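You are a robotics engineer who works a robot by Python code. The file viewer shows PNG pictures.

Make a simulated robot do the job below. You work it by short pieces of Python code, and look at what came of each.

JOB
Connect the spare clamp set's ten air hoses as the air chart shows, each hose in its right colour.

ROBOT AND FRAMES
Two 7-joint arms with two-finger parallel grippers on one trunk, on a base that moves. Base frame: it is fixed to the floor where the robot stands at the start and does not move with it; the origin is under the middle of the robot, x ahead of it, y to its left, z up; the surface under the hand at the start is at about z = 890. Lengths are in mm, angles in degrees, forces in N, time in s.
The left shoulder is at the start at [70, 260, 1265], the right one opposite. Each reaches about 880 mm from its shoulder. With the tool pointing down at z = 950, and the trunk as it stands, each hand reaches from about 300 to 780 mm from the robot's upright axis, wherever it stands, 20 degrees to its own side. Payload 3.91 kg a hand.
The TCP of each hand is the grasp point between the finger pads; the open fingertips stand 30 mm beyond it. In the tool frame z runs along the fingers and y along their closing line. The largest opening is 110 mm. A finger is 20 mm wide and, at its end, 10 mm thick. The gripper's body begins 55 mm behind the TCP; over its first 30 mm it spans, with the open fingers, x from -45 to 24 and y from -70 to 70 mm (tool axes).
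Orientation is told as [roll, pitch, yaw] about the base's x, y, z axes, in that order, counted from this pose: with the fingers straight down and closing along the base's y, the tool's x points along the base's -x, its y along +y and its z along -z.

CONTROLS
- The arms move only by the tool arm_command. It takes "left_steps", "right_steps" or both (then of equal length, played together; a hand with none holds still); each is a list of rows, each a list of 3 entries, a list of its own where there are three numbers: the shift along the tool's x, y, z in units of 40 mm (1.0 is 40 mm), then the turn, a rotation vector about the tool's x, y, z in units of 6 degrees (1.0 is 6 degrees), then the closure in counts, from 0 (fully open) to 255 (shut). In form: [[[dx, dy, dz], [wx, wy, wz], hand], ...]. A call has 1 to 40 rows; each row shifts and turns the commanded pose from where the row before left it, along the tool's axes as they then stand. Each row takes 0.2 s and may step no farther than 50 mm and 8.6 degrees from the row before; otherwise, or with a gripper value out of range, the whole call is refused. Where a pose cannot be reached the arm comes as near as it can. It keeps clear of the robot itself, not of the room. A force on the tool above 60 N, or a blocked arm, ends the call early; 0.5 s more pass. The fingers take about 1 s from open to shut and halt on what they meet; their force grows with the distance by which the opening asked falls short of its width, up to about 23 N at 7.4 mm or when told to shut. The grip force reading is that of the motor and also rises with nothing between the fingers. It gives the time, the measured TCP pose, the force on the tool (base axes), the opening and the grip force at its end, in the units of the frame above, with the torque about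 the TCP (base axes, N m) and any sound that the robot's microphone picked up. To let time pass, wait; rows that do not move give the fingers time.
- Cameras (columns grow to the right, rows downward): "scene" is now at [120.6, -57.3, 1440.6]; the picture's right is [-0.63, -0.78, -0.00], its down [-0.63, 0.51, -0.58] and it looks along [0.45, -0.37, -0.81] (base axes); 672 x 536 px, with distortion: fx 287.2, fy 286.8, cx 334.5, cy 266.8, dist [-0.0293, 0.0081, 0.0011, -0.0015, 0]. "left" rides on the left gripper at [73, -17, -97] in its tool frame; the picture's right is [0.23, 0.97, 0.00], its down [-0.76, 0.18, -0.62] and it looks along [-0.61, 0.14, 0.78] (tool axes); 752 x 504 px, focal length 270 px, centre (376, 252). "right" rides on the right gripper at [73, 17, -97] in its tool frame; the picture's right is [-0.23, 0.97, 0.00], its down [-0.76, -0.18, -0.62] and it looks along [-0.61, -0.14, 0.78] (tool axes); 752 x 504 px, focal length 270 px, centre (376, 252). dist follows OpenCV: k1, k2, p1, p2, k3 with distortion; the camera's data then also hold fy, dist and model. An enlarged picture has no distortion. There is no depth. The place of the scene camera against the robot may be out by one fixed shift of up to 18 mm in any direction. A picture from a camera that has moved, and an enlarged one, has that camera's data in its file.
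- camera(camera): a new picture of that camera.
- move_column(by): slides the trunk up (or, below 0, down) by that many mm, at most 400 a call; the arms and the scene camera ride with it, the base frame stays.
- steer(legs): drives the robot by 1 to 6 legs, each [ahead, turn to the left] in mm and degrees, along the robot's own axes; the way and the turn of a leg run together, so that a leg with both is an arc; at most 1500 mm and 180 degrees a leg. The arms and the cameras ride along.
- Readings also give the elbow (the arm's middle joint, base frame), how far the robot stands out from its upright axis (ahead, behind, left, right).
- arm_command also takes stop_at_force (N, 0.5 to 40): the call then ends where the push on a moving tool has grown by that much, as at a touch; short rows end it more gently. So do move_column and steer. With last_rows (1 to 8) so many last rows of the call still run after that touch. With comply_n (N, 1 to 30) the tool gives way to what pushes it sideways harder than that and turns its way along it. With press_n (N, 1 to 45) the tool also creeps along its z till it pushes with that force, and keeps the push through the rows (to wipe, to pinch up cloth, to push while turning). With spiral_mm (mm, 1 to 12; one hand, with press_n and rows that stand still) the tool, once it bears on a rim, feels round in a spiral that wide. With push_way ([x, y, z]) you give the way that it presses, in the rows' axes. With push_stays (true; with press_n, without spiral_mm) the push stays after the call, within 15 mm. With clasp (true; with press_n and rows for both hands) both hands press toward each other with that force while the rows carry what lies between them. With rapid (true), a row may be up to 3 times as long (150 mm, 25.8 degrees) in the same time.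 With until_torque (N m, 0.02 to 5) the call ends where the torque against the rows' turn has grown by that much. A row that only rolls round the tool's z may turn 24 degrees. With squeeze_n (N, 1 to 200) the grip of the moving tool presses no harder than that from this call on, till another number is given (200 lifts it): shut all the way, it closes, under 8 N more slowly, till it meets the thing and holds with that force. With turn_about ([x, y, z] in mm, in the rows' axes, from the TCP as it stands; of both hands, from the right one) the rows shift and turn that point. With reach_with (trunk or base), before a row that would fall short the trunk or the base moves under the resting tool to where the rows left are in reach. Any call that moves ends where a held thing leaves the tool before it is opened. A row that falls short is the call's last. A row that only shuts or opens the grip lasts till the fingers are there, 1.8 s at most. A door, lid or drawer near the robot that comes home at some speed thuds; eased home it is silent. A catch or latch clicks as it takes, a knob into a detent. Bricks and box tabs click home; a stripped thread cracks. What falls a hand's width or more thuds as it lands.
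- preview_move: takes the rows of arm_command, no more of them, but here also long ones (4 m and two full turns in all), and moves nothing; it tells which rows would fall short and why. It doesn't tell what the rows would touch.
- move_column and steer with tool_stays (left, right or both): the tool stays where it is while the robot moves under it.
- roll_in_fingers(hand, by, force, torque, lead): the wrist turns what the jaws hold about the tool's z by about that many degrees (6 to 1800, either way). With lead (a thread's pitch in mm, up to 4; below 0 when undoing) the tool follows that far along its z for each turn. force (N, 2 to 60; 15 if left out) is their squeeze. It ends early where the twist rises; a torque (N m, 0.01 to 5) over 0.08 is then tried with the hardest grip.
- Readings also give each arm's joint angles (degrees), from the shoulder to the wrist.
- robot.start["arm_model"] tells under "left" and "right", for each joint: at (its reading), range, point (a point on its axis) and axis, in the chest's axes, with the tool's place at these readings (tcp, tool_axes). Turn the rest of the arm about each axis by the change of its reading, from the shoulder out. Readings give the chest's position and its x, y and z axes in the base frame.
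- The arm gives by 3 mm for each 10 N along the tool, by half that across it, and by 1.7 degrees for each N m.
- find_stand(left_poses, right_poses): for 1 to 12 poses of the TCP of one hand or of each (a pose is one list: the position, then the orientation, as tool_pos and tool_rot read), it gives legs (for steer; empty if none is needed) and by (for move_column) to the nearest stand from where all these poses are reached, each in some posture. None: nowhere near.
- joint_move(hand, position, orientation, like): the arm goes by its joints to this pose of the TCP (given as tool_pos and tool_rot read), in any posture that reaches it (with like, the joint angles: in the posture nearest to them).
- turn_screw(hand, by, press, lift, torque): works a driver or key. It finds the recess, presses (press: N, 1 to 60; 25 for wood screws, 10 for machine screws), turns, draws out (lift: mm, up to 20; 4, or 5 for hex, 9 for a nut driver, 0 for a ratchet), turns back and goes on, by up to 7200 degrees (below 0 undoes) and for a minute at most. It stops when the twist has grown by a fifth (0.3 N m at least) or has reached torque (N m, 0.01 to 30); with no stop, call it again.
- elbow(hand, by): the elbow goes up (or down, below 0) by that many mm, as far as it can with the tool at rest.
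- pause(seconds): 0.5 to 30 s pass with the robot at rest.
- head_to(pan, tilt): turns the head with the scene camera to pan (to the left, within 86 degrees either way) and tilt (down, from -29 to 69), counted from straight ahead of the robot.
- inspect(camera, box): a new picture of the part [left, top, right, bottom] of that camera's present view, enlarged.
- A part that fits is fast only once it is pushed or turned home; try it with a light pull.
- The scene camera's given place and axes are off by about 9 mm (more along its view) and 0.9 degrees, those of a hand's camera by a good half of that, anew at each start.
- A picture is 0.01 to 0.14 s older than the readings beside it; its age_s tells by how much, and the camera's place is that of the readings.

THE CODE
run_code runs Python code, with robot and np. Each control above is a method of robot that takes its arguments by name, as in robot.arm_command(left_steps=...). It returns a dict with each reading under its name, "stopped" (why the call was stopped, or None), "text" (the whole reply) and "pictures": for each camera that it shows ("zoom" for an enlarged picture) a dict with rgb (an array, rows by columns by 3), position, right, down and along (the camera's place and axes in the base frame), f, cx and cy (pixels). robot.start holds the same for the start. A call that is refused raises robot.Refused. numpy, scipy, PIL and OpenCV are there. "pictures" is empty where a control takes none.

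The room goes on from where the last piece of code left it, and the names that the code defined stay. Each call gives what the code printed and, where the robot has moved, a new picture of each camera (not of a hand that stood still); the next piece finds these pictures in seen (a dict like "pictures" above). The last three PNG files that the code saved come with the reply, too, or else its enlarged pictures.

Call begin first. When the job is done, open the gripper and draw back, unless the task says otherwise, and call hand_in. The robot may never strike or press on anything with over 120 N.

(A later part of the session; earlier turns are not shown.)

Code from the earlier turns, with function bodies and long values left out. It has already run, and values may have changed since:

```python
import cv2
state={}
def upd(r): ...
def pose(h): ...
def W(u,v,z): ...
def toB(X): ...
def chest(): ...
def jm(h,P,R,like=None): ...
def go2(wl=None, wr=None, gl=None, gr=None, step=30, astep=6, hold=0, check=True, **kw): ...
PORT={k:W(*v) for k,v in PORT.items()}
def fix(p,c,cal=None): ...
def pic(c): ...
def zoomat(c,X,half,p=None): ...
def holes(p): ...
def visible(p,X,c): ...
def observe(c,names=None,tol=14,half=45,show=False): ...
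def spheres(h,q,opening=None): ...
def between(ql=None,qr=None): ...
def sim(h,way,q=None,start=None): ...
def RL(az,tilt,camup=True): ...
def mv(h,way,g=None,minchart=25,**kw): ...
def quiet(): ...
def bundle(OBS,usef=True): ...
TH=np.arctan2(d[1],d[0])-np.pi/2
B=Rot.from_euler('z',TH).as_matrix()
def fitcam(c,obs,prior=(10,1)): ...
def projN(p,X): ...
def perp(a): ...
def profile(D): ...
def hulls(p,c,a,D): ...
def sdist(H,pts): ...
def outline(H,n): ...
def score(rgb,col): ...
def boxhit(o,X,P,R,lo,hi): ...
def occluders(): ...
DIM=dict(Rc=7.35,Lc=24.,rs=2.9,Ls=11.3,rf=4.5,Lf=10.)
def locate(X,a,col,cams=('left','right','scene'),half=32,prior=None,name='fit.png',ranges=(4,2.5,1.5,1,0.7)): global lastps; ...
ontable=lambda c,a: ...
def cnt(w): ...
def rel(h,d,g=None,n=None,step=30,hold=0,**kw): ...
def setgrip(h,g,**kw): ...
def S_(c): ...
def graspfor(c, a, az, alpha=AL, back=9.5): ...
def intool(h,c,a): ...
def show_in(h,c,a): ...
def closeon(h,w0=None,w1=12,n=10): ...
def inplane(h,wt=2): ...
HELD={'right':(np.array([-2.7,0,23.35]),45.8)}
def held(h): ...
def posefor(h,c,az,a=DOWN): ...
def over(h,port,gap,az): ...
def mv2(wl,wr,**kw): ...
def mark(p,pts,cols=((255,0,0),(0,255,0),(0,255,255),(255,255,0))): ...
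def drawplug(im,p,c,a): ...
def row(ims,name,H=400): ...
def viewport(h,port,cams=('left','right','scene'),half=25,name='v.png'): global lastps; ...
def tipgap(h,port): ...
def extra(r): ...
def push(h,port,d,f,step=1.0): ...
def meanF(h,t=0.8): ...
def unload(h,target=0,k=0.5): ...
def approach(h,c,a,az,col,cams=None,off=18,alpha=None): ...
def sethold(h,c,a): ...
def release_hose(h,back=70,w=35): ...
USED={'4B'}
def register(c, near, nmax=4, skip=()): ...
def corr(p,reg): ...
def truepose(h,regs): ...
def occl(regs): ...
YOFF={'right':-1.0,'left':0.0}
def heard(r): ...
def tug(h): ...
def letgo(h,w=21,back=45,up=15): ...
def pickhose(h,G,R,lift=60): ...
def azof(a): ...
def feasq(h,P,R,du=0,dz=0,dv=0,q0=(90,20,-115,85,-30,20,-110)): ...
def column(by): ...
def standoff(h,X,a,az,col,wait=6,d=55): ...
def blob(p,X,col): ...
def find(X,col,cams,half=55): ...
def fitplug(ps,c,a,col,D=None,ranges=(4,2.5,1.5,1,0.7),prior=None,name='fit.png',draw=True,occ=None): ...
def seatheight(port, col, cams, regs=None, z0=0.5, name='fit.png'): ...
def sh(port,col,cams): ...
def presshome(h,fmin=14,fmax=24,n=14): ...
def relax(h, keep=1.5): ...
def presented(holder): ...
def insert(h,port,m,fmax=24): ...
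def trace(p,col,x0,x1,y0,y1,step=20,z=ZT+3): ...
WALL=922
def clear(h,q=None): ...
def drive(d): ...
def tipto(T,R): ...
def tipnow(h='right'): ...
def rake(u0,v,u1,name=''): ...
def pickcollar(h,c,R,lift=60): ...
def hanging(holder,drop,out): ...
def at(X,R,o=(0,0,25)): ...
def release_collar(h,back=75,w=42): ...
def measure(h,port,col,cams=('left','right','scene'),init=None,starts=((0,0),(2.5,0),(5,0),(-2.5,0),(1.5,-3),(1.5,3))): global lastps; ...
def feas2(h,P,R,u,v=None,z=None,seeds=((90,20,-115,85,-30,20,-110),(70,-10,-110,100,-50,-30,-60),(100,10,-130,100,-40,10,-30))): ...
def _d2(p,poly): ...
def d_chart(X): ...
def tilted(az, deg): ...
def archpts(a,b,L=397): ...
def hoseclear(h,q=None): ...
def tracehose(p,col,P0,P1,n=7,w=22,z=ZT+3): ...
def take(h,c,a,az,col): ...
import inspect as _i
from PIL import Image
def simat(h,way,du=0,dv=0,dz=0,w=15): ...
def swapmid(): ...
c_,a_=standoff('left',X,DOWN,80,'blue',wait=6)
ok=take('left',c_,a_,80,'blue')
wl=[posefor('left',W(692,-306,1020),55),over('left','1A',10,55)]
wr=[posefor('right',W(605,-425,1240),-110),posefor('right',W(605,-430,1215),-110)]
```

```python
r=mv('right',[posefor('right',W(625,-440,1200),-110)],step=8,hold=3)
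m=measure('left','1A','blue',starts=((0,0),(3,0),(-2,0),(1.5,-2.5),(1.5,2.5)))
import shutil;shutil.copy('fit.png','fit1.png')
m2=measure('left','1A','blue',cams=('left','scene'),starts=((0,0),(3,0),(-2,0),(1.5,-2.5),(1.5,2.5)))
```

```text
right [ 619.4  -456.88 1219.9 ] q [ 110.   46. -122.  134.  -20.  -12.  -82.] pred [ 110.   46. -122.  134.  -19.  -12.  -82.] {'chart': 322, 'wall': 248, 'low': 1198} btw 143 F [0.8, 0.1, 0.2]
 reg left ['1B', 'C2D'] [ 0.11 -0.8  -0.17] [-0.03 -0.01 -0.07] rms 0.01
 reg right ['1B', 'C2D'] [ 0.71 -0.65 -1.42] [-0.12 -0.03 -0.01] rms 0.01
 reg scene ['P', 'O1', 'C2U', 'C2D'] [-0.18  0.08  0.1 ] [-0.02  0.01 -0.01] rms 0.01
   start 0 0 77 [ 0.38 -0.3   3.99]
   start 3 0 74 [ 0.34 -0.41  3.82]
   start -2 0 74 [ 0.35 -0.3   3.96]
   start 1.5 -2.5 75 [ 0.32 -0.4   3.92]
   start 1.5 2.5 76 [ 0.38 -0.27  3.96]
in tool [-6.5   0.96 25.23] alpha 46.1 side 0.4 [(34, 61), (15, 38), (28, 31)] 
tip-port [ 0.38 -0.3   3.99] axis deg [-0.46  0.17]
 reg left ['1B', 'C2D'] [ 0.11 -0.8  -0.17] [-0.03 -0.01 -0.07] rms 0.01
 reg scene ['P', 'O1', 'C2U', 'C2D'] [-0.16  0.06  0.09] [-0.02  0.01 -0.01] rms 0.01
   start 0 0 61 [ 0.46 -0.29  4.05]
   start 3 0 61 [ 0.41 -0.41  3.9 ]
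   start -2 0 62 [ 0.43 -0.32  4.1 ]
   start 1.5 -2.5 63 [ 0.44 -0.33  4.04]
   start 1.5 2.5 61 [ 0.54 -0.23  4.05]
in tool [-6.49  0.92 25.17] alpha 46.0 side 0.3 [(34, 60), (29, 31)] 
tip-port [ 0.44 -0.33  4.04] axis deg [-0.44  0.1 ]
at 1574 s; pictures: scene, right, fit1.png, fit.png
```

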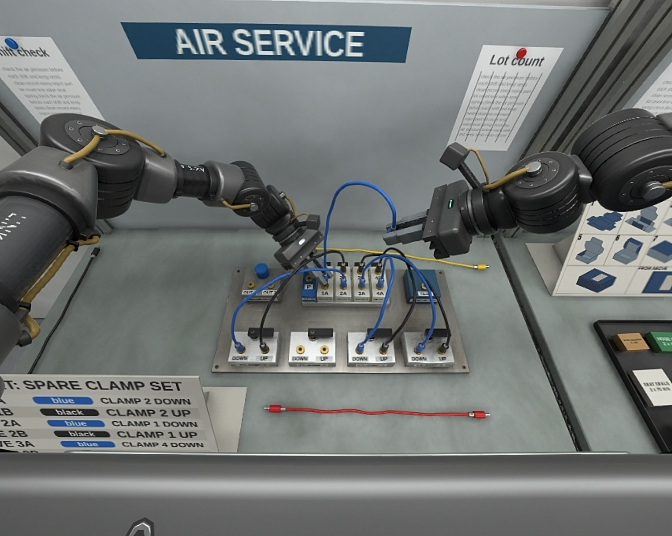

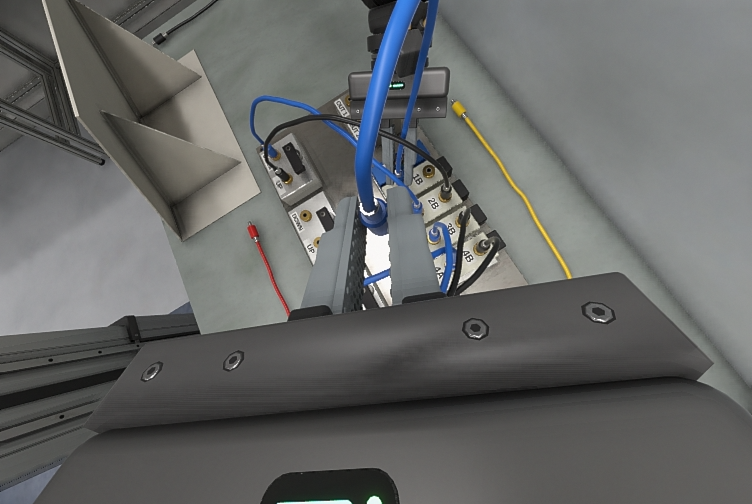

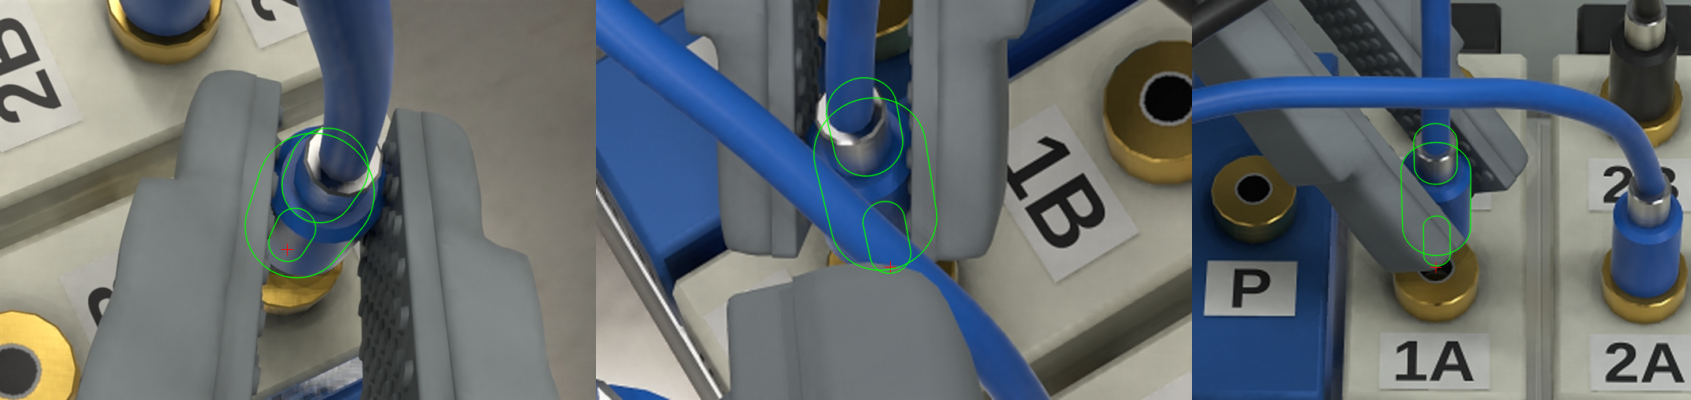

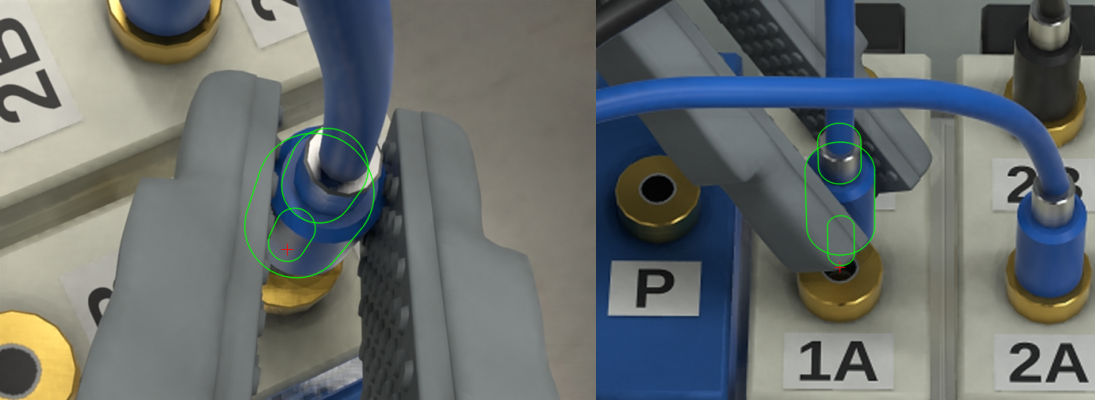

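```python
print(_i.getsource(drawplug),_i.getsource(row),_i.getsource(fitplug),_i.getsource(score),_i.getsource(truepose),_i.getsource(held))
regs={cm:register(cm,PORT['1A'],nmax=5) for cm in('left','scene')}
P,R=truepose('left',regs)
ims=[];ims2=[]
for o,al in[((-4.19,0,25.05),46.2),((-3.2,0,23.4),46.2)]:
    t=np.radians(al);a0=R@np.array([-np.sin(t),0,np.cos(t)]);c0=P+R@np.array(o)
    print(toB(c0+a0*(12+DIM['Ls'])-PORT['1A']))
    ims.append(np.hstack([drawplug(mark(p,[PORT['1A']]),p,c0,a0)[60:440] if False else np.array(Image.fromarray(drawplug(mark(p,[PORT['1A']]),p,c0,a0)).resize((750,503))) for p in lastps]))
Image.fromarray(np.vstack(ims)).save('z.png')
```

```text
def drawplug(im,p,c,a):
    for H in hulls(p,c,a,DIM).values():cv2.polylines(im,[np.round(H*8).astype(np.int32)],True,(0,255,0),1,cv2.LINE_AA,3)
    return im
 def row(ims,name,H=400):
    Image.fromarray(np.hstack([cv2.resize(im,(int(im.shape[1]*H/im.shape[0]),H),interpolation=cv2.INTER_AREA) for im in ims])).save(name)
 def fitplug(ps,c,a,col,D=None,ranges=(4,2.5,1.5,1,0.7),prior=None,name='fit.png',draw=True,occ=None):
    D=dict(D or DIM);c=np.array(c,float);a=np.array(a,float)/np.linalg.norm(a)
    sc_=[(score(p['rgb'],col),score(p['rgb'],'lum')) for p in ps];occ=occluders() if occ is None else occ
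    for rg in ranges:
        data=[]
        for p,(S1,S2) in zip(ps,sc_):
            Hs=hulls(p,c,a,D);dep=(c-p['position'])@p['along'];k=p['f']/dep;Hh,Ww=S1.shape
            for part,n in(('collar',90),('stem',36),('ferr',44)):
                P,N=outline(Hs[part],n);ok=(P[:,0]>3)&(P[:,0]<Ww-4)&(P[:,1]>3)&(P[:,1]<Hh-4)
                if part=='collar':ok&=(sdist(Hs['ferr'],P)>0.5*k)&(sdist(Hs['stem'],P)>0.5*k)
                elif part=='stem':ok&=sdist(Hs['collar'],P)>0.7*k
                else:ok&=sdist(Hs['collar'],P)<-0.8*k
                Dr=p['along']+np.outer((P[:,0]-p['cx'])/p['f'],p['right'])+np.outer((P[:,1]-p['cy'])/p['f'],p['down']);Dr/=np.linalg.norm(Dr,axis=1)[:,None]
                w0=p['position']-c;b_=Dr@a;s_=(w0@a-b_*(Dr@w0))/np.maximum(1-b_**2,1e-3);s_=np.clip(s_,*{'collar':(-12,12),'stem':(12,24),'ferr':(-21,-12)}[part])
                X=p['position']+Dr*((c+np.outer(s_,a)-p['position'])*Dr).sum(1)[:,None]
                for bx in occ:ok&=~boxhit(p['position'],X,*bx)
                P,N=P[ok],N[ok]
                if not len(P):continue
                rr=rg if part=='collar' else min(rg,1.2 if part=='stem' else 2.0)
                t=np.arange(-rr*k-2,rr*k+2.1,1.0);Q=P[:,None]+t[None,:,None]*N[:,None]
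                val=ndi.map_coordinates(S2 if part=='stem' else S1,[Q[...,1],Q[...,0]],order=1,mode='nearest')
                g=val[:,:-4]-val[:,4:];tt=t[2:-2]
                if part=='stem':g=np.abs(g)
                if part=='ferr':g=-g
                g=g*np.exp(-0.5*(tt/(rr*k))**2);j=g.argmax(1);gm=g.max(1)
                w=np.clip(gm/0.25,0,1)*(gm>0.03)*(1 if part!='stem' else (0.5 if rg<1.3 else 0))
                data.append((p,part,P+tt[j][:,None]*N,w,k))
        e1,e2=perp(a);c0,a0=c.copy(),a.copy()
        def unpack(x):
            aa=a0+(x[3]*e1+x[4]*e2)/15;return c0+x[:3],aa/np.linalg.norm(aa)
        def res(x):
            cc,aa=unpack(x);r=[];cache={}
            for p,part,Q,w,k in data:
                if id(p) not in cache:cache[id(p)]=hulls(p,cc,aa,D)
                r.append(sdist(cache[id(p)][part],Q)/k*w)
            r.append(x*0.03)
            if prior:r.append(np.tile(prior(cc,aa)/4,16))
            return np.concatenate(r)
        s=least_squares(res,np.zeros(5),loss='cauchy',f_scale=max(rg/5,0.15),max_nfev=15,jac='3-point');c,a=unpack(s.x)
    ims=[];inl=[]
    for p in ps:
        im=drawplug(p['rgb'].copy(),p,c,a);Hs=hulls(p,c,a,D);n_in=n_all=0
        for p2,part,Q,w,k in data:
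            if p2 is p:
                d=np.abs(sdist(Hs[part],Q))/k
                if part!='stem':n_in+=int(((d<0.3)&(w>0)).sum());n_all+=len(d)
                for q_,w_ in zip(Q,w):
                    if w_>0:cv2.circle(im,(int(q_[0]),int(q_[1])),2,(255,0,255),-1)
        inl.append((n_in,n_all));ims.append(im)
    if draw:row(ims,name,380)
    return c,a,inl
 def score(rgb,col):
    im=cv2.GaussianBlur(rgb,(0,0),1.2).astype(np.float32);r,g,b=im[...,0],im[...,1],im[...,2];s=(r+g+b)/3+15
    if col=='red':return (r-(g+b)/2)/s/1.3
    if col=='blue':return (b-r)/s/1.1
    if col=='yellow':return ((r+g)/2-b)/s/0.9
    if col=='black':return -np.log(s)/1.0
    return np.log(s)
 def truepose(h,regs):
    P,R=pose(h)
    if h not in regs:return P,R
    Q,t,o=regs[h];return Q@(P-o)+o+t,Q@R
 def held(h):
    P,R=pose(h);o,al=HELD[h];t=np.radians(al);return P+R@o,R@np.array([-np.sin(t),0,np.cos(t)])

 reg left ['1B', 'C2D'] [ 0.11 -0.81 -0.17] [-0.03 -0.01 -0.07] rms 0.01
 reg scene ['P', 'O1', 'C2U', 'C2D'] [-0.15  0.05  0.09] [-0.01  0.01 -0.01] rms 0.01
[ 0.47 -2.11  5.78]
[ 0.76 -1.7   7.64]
at 1574 s; pictures: z.png
```

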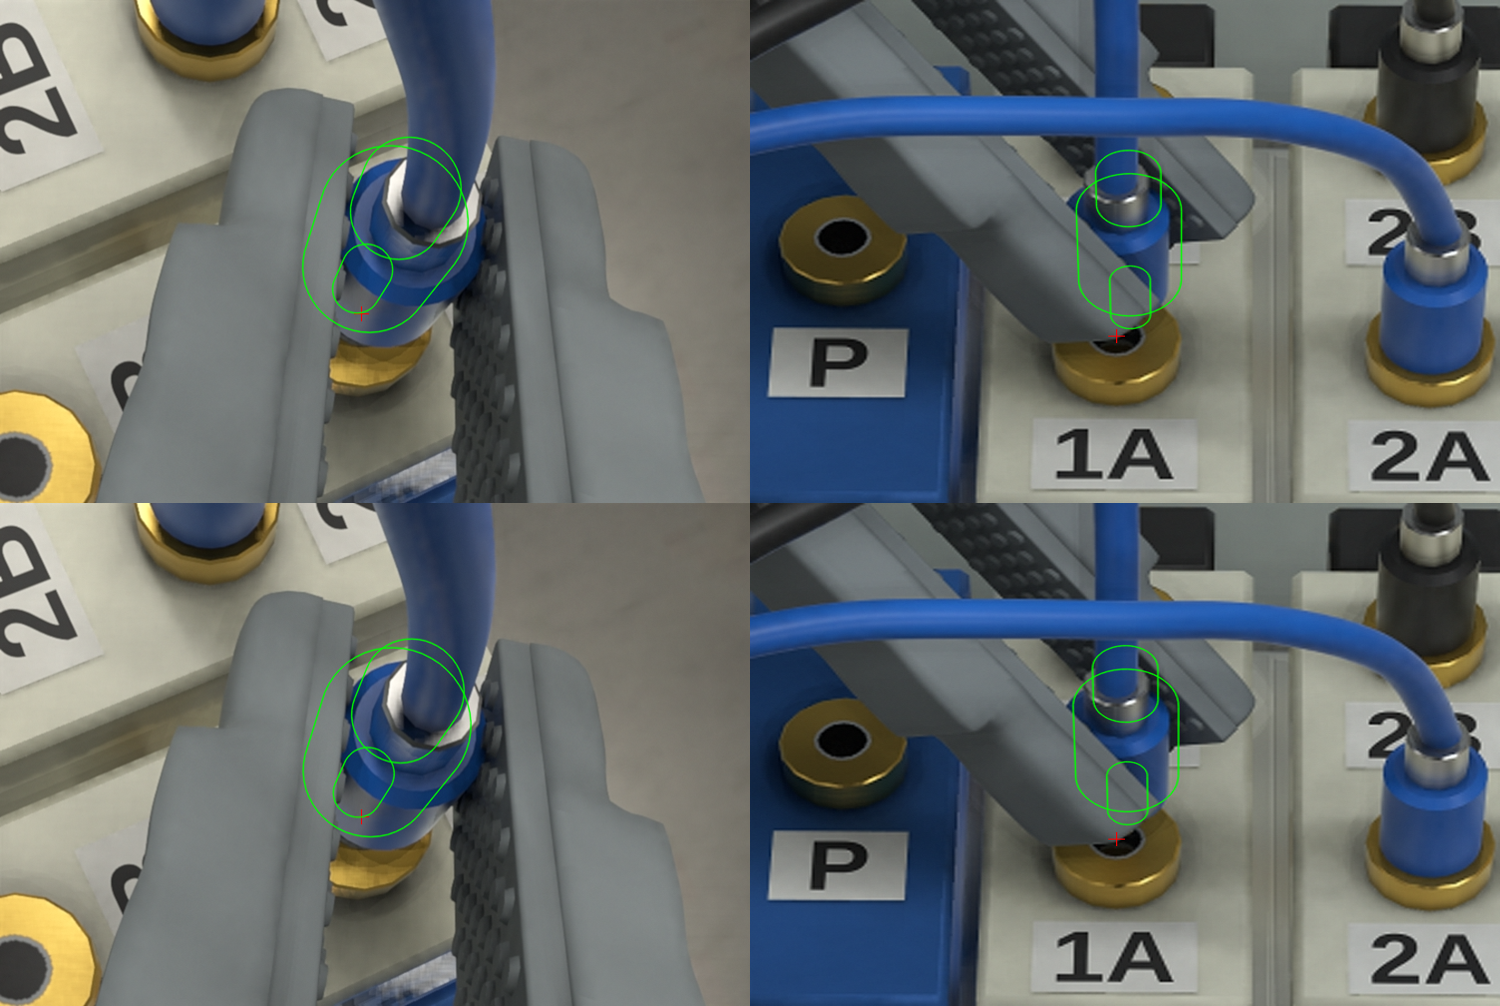

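```python
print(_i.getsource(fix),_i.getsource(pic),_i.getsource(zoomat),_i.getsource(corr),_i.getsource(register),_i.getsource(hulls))
P,R=pose('left');z=zoomat('left',P+R@[-4,0,25],27)
im=cv2.resize(z['rgb'],None,fx=2,fy=2,interpolation=cv2.INTER_CUBIC)
w=state['left_gripper_width']
for s in(-1,1):
    for yy in(w/2,w/2+1.5):
        pts=np.array([P+R@[x,s*yy,zz] for x,zz in[(10,-10),(10,30),(-10,30),(-10,-10)]]);uv=projN(z,pts)*2
        cv2.polylines(im,[np.round(uv).astype(np.int32)],False,(255,0,0) if yy==w/2 else (255,255,0),1,cv2.LINE_AA)
Image.fromarray(im).save('z.png')
```

```text
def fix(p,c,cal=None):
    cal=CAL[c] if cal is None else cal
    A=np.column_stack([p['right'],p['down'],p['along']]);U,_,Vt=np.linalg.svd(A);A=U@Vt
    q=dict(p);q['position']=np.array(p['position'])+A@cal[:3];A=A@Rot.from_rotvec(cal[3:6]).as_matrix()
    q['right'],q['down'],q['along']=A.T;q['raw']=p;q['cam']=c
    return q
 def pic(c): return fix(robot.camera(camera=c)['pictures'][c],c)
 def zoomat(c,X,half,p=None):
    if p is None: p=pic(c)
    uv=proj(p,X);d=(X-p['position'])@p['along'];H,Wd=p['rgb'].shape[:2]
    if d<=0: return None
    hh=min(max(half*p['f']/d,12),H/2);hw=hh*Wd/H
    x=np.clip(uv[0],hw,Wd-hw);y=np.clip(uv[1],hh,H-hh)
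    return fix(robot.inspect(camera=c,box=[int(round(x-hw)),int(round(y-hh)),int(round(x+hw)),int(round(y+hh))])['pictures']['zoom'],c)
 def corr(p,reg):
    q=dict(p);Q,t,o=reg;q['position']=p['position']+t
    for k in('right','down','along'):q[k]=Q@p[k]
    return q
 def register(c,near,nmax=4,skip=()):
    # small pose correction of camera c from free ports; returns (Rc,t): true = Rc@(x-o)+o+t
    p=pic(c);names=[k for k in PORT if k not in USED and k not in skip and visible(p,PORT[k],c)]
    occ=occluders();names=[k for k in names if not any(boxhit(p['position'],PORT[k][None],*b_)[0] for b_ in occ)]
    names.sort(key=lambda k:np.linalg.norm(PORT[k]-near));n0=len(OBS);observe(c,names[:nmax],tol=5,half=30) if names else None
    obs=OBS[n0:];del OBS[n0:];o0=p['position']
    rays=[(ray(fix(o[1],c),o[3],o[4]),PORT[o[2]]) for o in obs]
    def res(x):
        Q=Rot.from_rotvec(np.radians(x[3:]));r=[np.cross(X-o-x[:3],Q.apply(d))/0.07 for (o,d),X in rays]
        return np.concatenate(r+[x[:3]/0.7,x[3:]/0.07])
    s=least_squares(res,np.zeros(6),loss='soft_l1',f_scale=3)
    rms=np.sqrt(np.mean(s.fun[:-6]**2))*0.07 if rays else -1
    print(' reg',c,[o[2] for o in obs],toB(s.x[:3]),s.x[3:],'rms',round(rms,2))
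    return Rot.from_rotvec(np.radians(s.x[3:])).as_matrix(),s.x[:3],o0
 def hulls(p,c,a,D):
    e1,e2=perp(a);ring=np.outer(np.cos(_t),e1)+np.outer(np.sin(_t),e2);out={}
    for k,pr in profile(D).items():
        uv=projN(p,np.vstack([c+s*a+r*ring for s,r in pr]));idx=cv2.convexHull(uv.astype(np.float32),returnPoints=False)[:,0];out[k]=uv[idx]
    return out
at 1574 s; pictures: z.png
```

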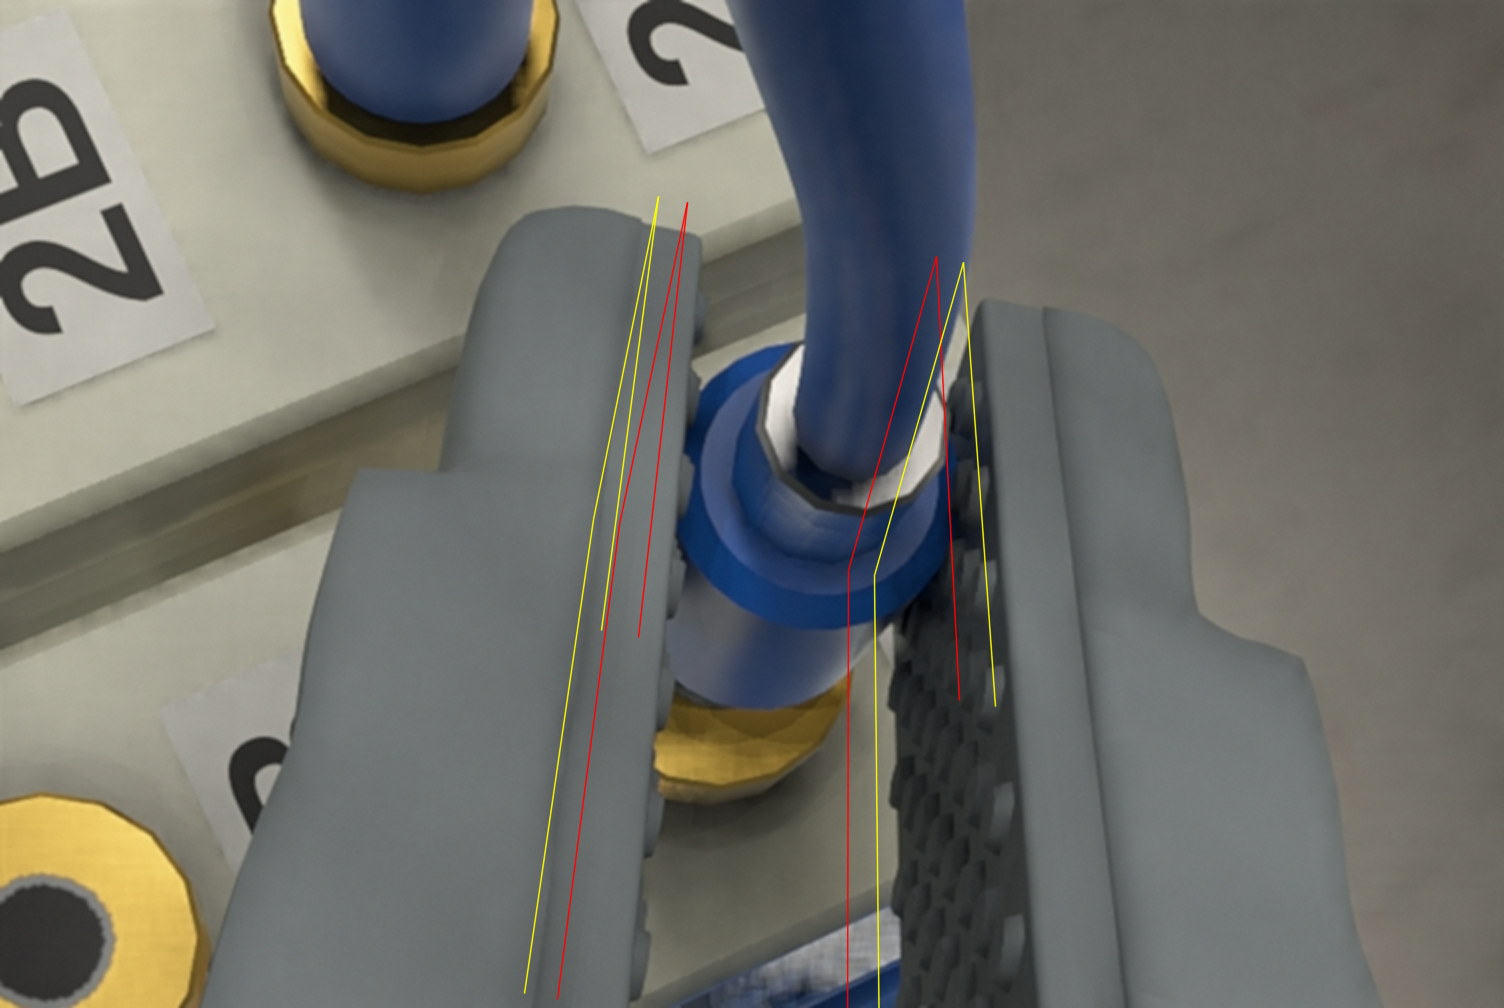

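```python
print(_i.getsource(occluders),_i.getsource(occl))
YOFF['left']=2.0
m=measure('left','1A','blue',cams=('left','scene'),starts=((0,0),(3,0),(-2,0),(1.5,-2.5),(1.5,2.5)))
def big(m,port,name='z.png'):
    Image.fromarray(np.hstack([np.array(Image.fromarray(drawplug(mark(p,[PORT[port]]),p,m['c'],m['a'])).resize((750,503))) for p in lastps])).save(name)
big(m,'1A')
```

```text
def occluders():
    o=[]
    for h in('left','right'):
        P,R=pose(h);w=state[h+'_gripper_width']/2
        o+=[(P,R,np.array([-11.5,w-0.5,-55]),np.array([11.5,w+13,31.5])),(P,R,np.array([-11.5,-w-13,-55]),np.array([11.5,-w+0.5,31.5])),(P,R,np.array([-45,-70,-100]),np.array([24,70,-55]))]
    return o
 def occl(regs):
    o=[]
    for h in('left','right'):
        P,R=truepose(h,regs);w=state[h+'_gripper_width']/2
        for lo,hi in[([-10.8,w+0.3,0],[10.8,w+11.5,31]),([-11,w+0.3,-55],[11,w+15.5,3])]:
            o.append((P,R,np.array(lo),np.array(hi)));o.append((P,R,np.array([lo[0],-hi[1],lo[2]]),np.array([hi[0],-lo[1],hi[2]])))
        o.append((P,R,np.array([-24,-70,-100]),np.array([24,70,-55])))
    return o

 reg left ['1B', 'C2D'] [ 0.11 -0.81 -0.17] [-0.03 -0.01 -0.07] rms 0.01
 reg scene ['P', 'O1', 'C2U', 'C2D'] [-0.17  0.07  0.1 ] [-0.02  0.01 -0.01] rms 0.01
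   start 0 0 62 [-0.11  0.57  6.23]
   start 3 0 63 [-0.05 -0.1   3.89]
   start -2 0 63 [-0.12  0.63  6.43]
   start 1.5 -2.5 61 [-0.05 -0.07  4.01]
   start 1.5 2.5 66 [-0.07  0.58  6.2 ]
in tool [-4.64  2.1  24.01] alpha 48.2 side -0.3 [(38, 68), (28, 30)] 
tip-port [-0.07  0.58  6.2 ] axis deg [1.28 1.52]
at 1574 s; pictures: fit.png, z.png
```

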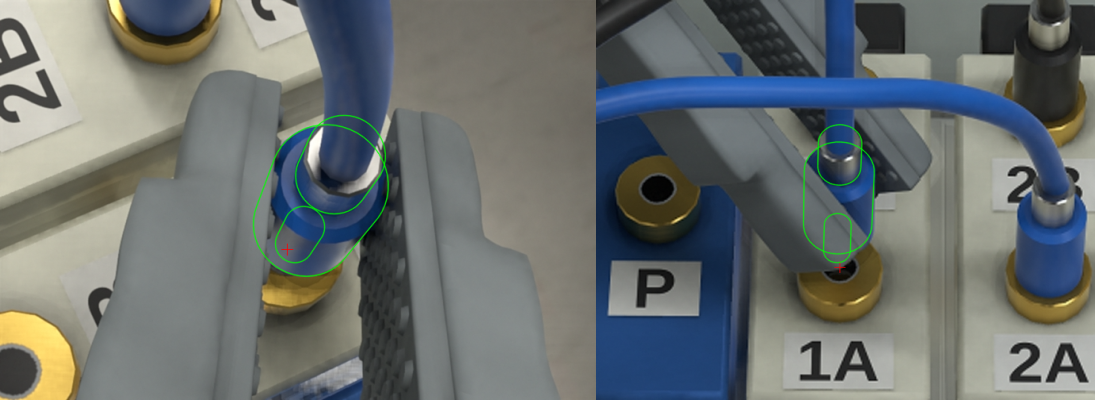

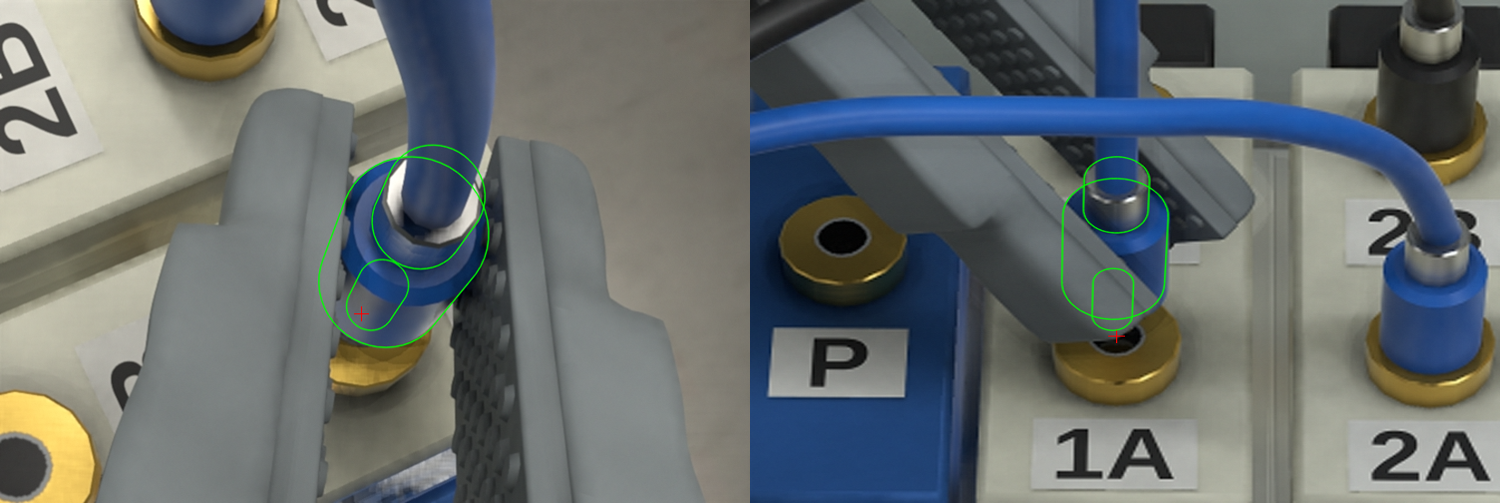

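```python
m['tip']=PORT['1A']+W(-0.05,0.25,5.2)
ok=insert('left','1A',m);print(ok)
```

```text
depth:force ['1.9:0.2', '4.5:3.4', '5.4:3.0', '6.5:4.8', '7.3:8.6', '8.6:11.2', '11.5:8.6 snap', '12.4:9.8', '12.5:16.5']
  rest [-0.63  0.55  2.62]
True
at 1593 s; pictures: scene, left
```

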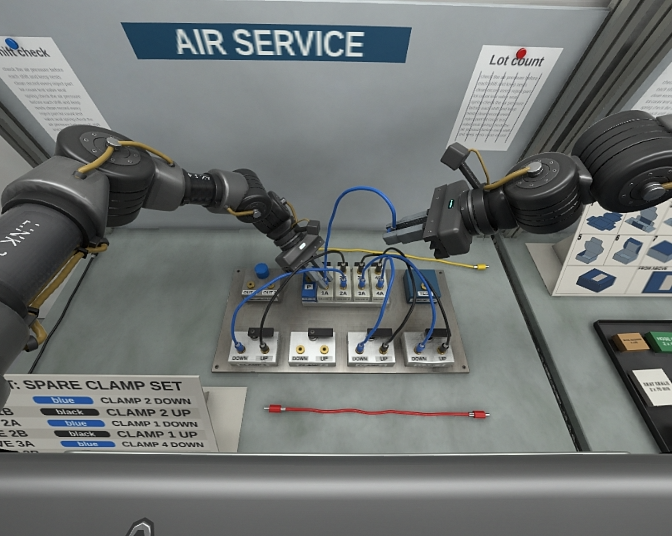

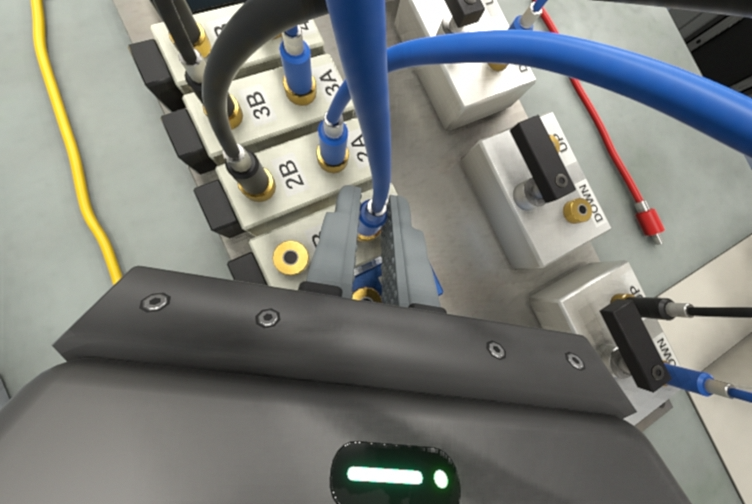

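```python
r=letgo('left',w=24,up=10);USED.add('1A');YOFF['left']=0.5
P,R=pose('left')
r=mv('left',[(P+W(15,25,60),R),(W(740,-190,1210),RL(70,45))],step=15,hold=1)
print('1A',sh('1A','blue',('left','scene')))
for du in(-130,-160,-190):
    print(du,simat('right',[posefor('right',W(570,-380,1190),-120),posefor('right',W(530,-300,1130),-148),over('right','C2D',0,-148)],du))
```

```text
left w 24.8 []
left [ 740.66 -193.26 1210.2 ] q [ 107.   33. -122.   86.  -33.   50. -128.] pred [ 107.   33. -122.   85.  -33.   51. -128.] {'chart': 219, 'wall': 82, 'low': 1186} btw 237 F [-1.3, -0.1, 0.3]
1A (np.float64(0.16), [(75, 90), (87, 88)])
-130 (array([  86.,  -12., -142.,  103.,  -22.,  -62.,  -24.]), np.float64(0.1), 5, 97, 317, 35, '4A')
-160 (array([  83.,   -6., -138.,   99.,  -16.,  -58.,  -37.]), np.float64(0.1), 9, 97, 317, 35, '4A')
-190 (array([  81.,   -3., -134.,   95.,  -13.,  -54.,  -46.]), np.float64(0.1), 13, 97, 317, 44, '4A')
at 1600 s; pictures: scene, left, fit.png
```

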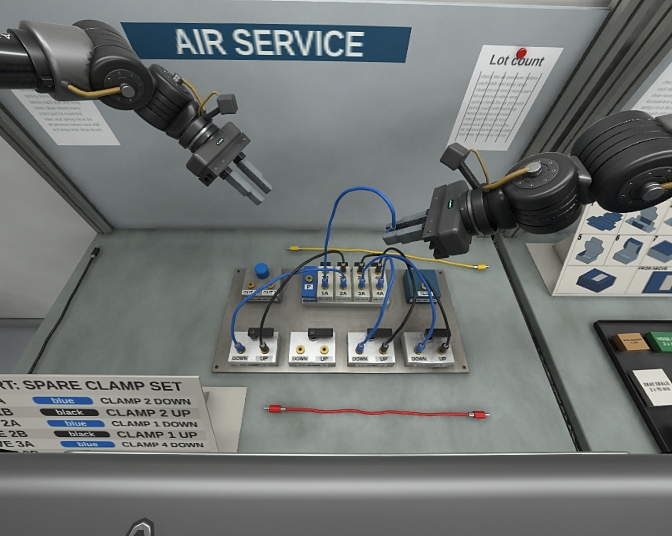

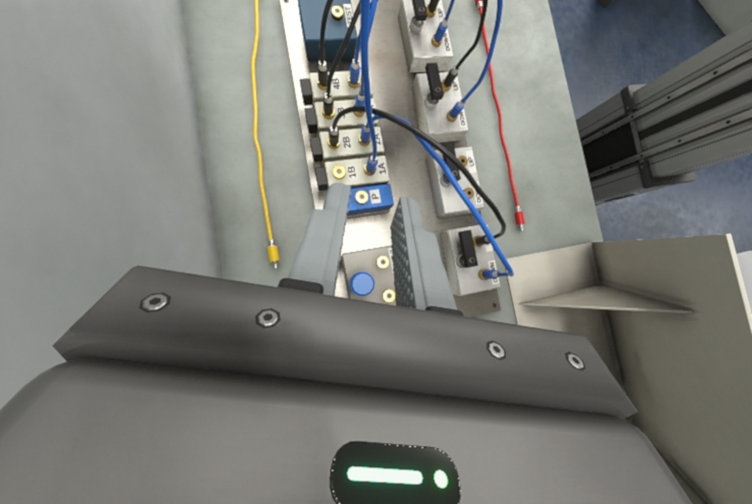

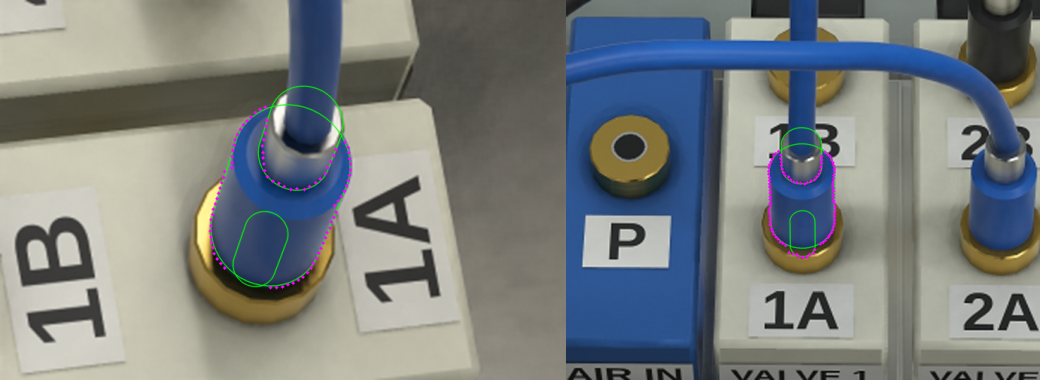

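```python
def drive2(d,stay):
    c,C=chest();f=C[:,0].copy();f[2]=0;mn=1e9
    for t in np.linspace(0,1,8):
        for h in('left','right'):
            if stay in(h,'both'):continue
            s=spheres(h,state[h+'_joint angles']);X=s[:,:3]+f*d*t;mn=min(mn,(d_chart(X)-s[:,3]).min(),(WALL-(X@B)[:,0]-s[:,3]).min())
    if mn<25:print('NOT DRIVEN',mn);return None
    r=upd(robot.steer(legs=[[float(d),0]],tool_stays=stay));print('stand',toB(chest()[0]),'heading',r['robot x, y, heading'][2]-np.degrees(TH),'min clear',round(mn),r['stopped'],heard(r))
    for h in('left','right'):print(h,toB(pose(h)[0]),np.round(state[h+'_joint angles']),clear(h))
    return r
r=mv('right',[posefor('right',W(600,-385,1185),-112)],step=10,hold=1)
r=drive2(-170,'right')
```

```text
right [ 591.54 -401.53 1206.6 ] q [ 107.   35. -121.  138.  -18.  -26.  -75.] pred [ 107.   35. -120.  138.  -19.  -26.  -74.] {'chart': 260, 'wall': 278, 'low': 1182} btw 199 F [-0.3, -0.4, 0.2]
stand [   5.36 -346.95 1399.4 ] heading 0.04606034021071537 min clear 82 None []
left [ 569.34 -191.71 1211.4 ] [ 107.   33. -122.   85.  -33.   50. -128.] {'chart': 116, 'wall': 251, 'low': 1186}
right [ 593.47 -401.52 1204.1 ] [ 105.   30. -120.  104.  -16.    2.  -82.] {'chart': 260, 'wall': 277, 'low': 1181}
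at 1606 s; pictures: scene, right, left
```

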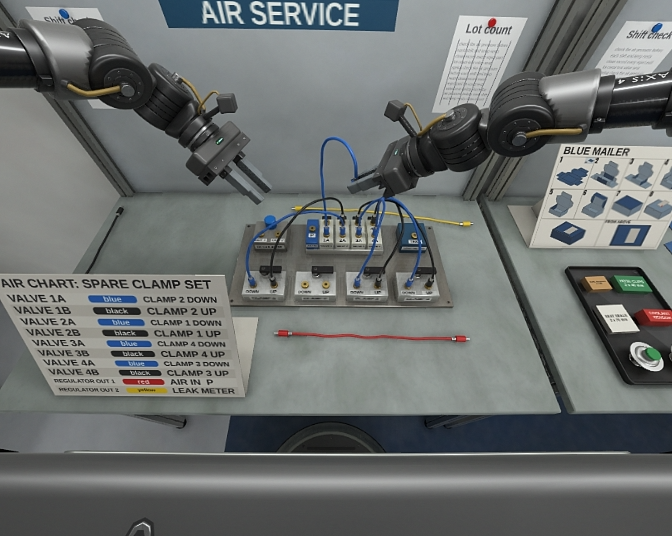

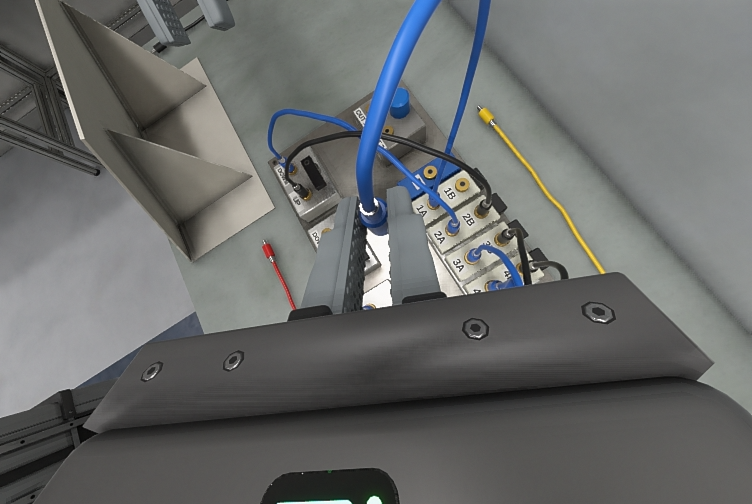

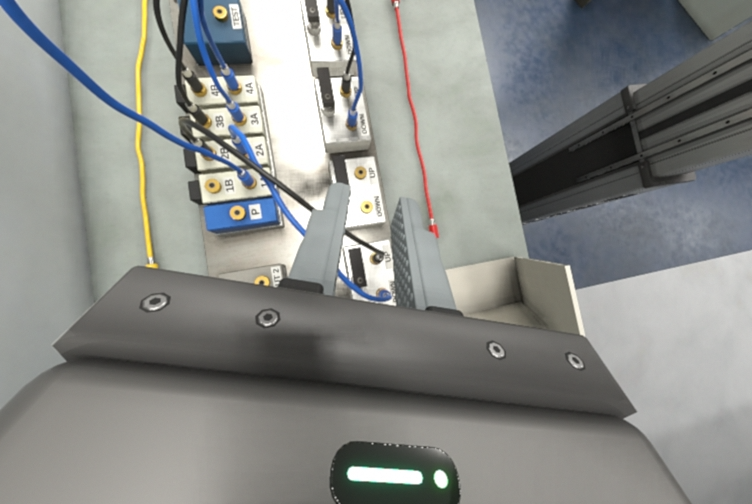

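```python
r=mv('left',[(W(585,-120,1225),RL(75,48))],hold=1)
way=[posefor('right',W(560,-340,1160),-128),posefor('right',W(525,-290,1110),-146),over('right','C2D',70,-148)]
q,e,mn=sim('right',way);print(q,e,mn,hoseclear('right',q))
r=mv('right',way,step=10,astep=3,hold=2);print(hoseclear('right'))
```

```text
left [ 584.65 -120.45 1223.8 ] q [ 108.   40. -124.   81.  -34.   57. -131.] pred [ 108.   39. -124.   81.  -34.   57. -131.] {'chart': 129, 'wall': 241, 'low': 1200} btw 222 F [-1.3, -0.5, -0.5]
[  88.   -2. -125.  107.  -32.  -57.  -31.] 0.1 {'chart': 86, 'wall': 307, 'low': 1021, 'other': 162} {'4B': 102, '4A': 62, '3A': 151, '3B': 185, '2A': 72, '2B': 43}
right [ 505.02 -282.34 1043.5 ] q [  88.   -2. -126.  106.  -32.  -57.  -32.] pred [  88.   -2. -125.  107.  -32.  -57.  -31.] {'chart': 87, 'wall': 385, 'low': 1021} btw 164 F [0.6, -0.8, 0.4]
{'4B': 92, '4A': 53, '3A': 142, '3B': 176, '2A': 73, '2B': 46}
at 1613 s; pictures: scene, right, left
```

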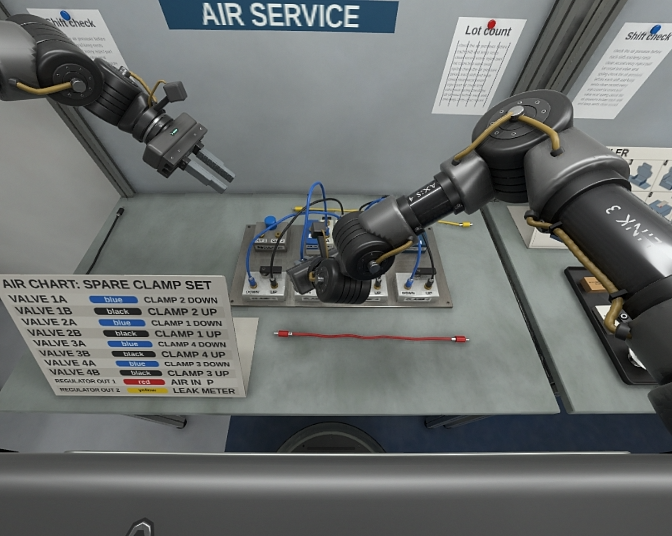

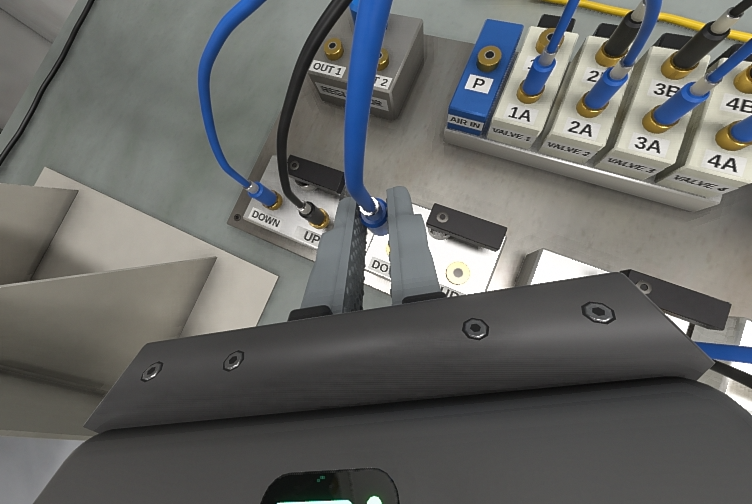

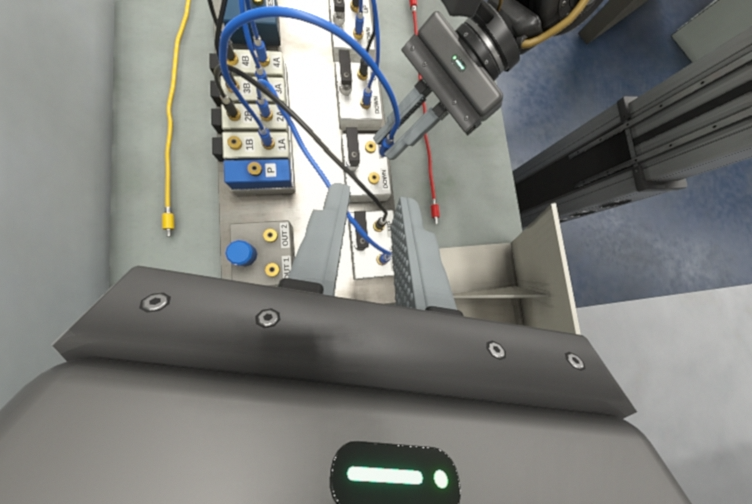

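```python
r=mv('right',[over('right','C2D',30,-154),over('right','C2D',8,-154)],step=6,astep=3,hold=3);print(hoseclear('right'))
ST=((0,0),(3,0),(-2,0),(1.5,-2.5),(1.5,2.5))
m=measure('right','C2D','blue',cams=('right','left'),starts=ST);big(m,'C2D')
```

```text
right [ 504.42 -280.54  983.6 ] q [  81.   -5. -130.   98.  -30.  -61.  -30.] pred [  81.   -6. -130.   98.  -30.  -61.  -30.] {'chart': 90, 'wall': 386, 'low': 960} btw 182 F [-0.3, 0.9, -0.9]
{'4B': 94, '4A': 49, '3A': 154, '3B': 190, '2A': 99, '2B': 55}
 reg right ['C2U'] [-0.27  0.22 -0.08] [0.01 0.01 0.  ] rms 0.0
 reg left ['C2U', 'P', '1B', 'O2'] [ 0.16 -0.33 -0.41] [ 0.03  0.   -0.07] rms 0.02
   start 0 0 101 [ 1.52  1.39 10.66]
   start 3 0 101 [ 1.51  1.38 10.66]
   start -2 0 102 [ 1.52  1.39 10.76]
   start 1.5 -2.5 101 [ 1.53  1.41 10.64]
   start 1.5 2.5 101 [ 1.5   1.38 10.65]
in tool [-2.16  0.32 25.59] alpha 46.6 side -0.2 [(49, 66), (53, 61)] 
tip-port [ 1.52  1.39 10.76] axis deg [2.67 1.66]
at 1616 s; pictures: scene, right, fit.png, z.png
```

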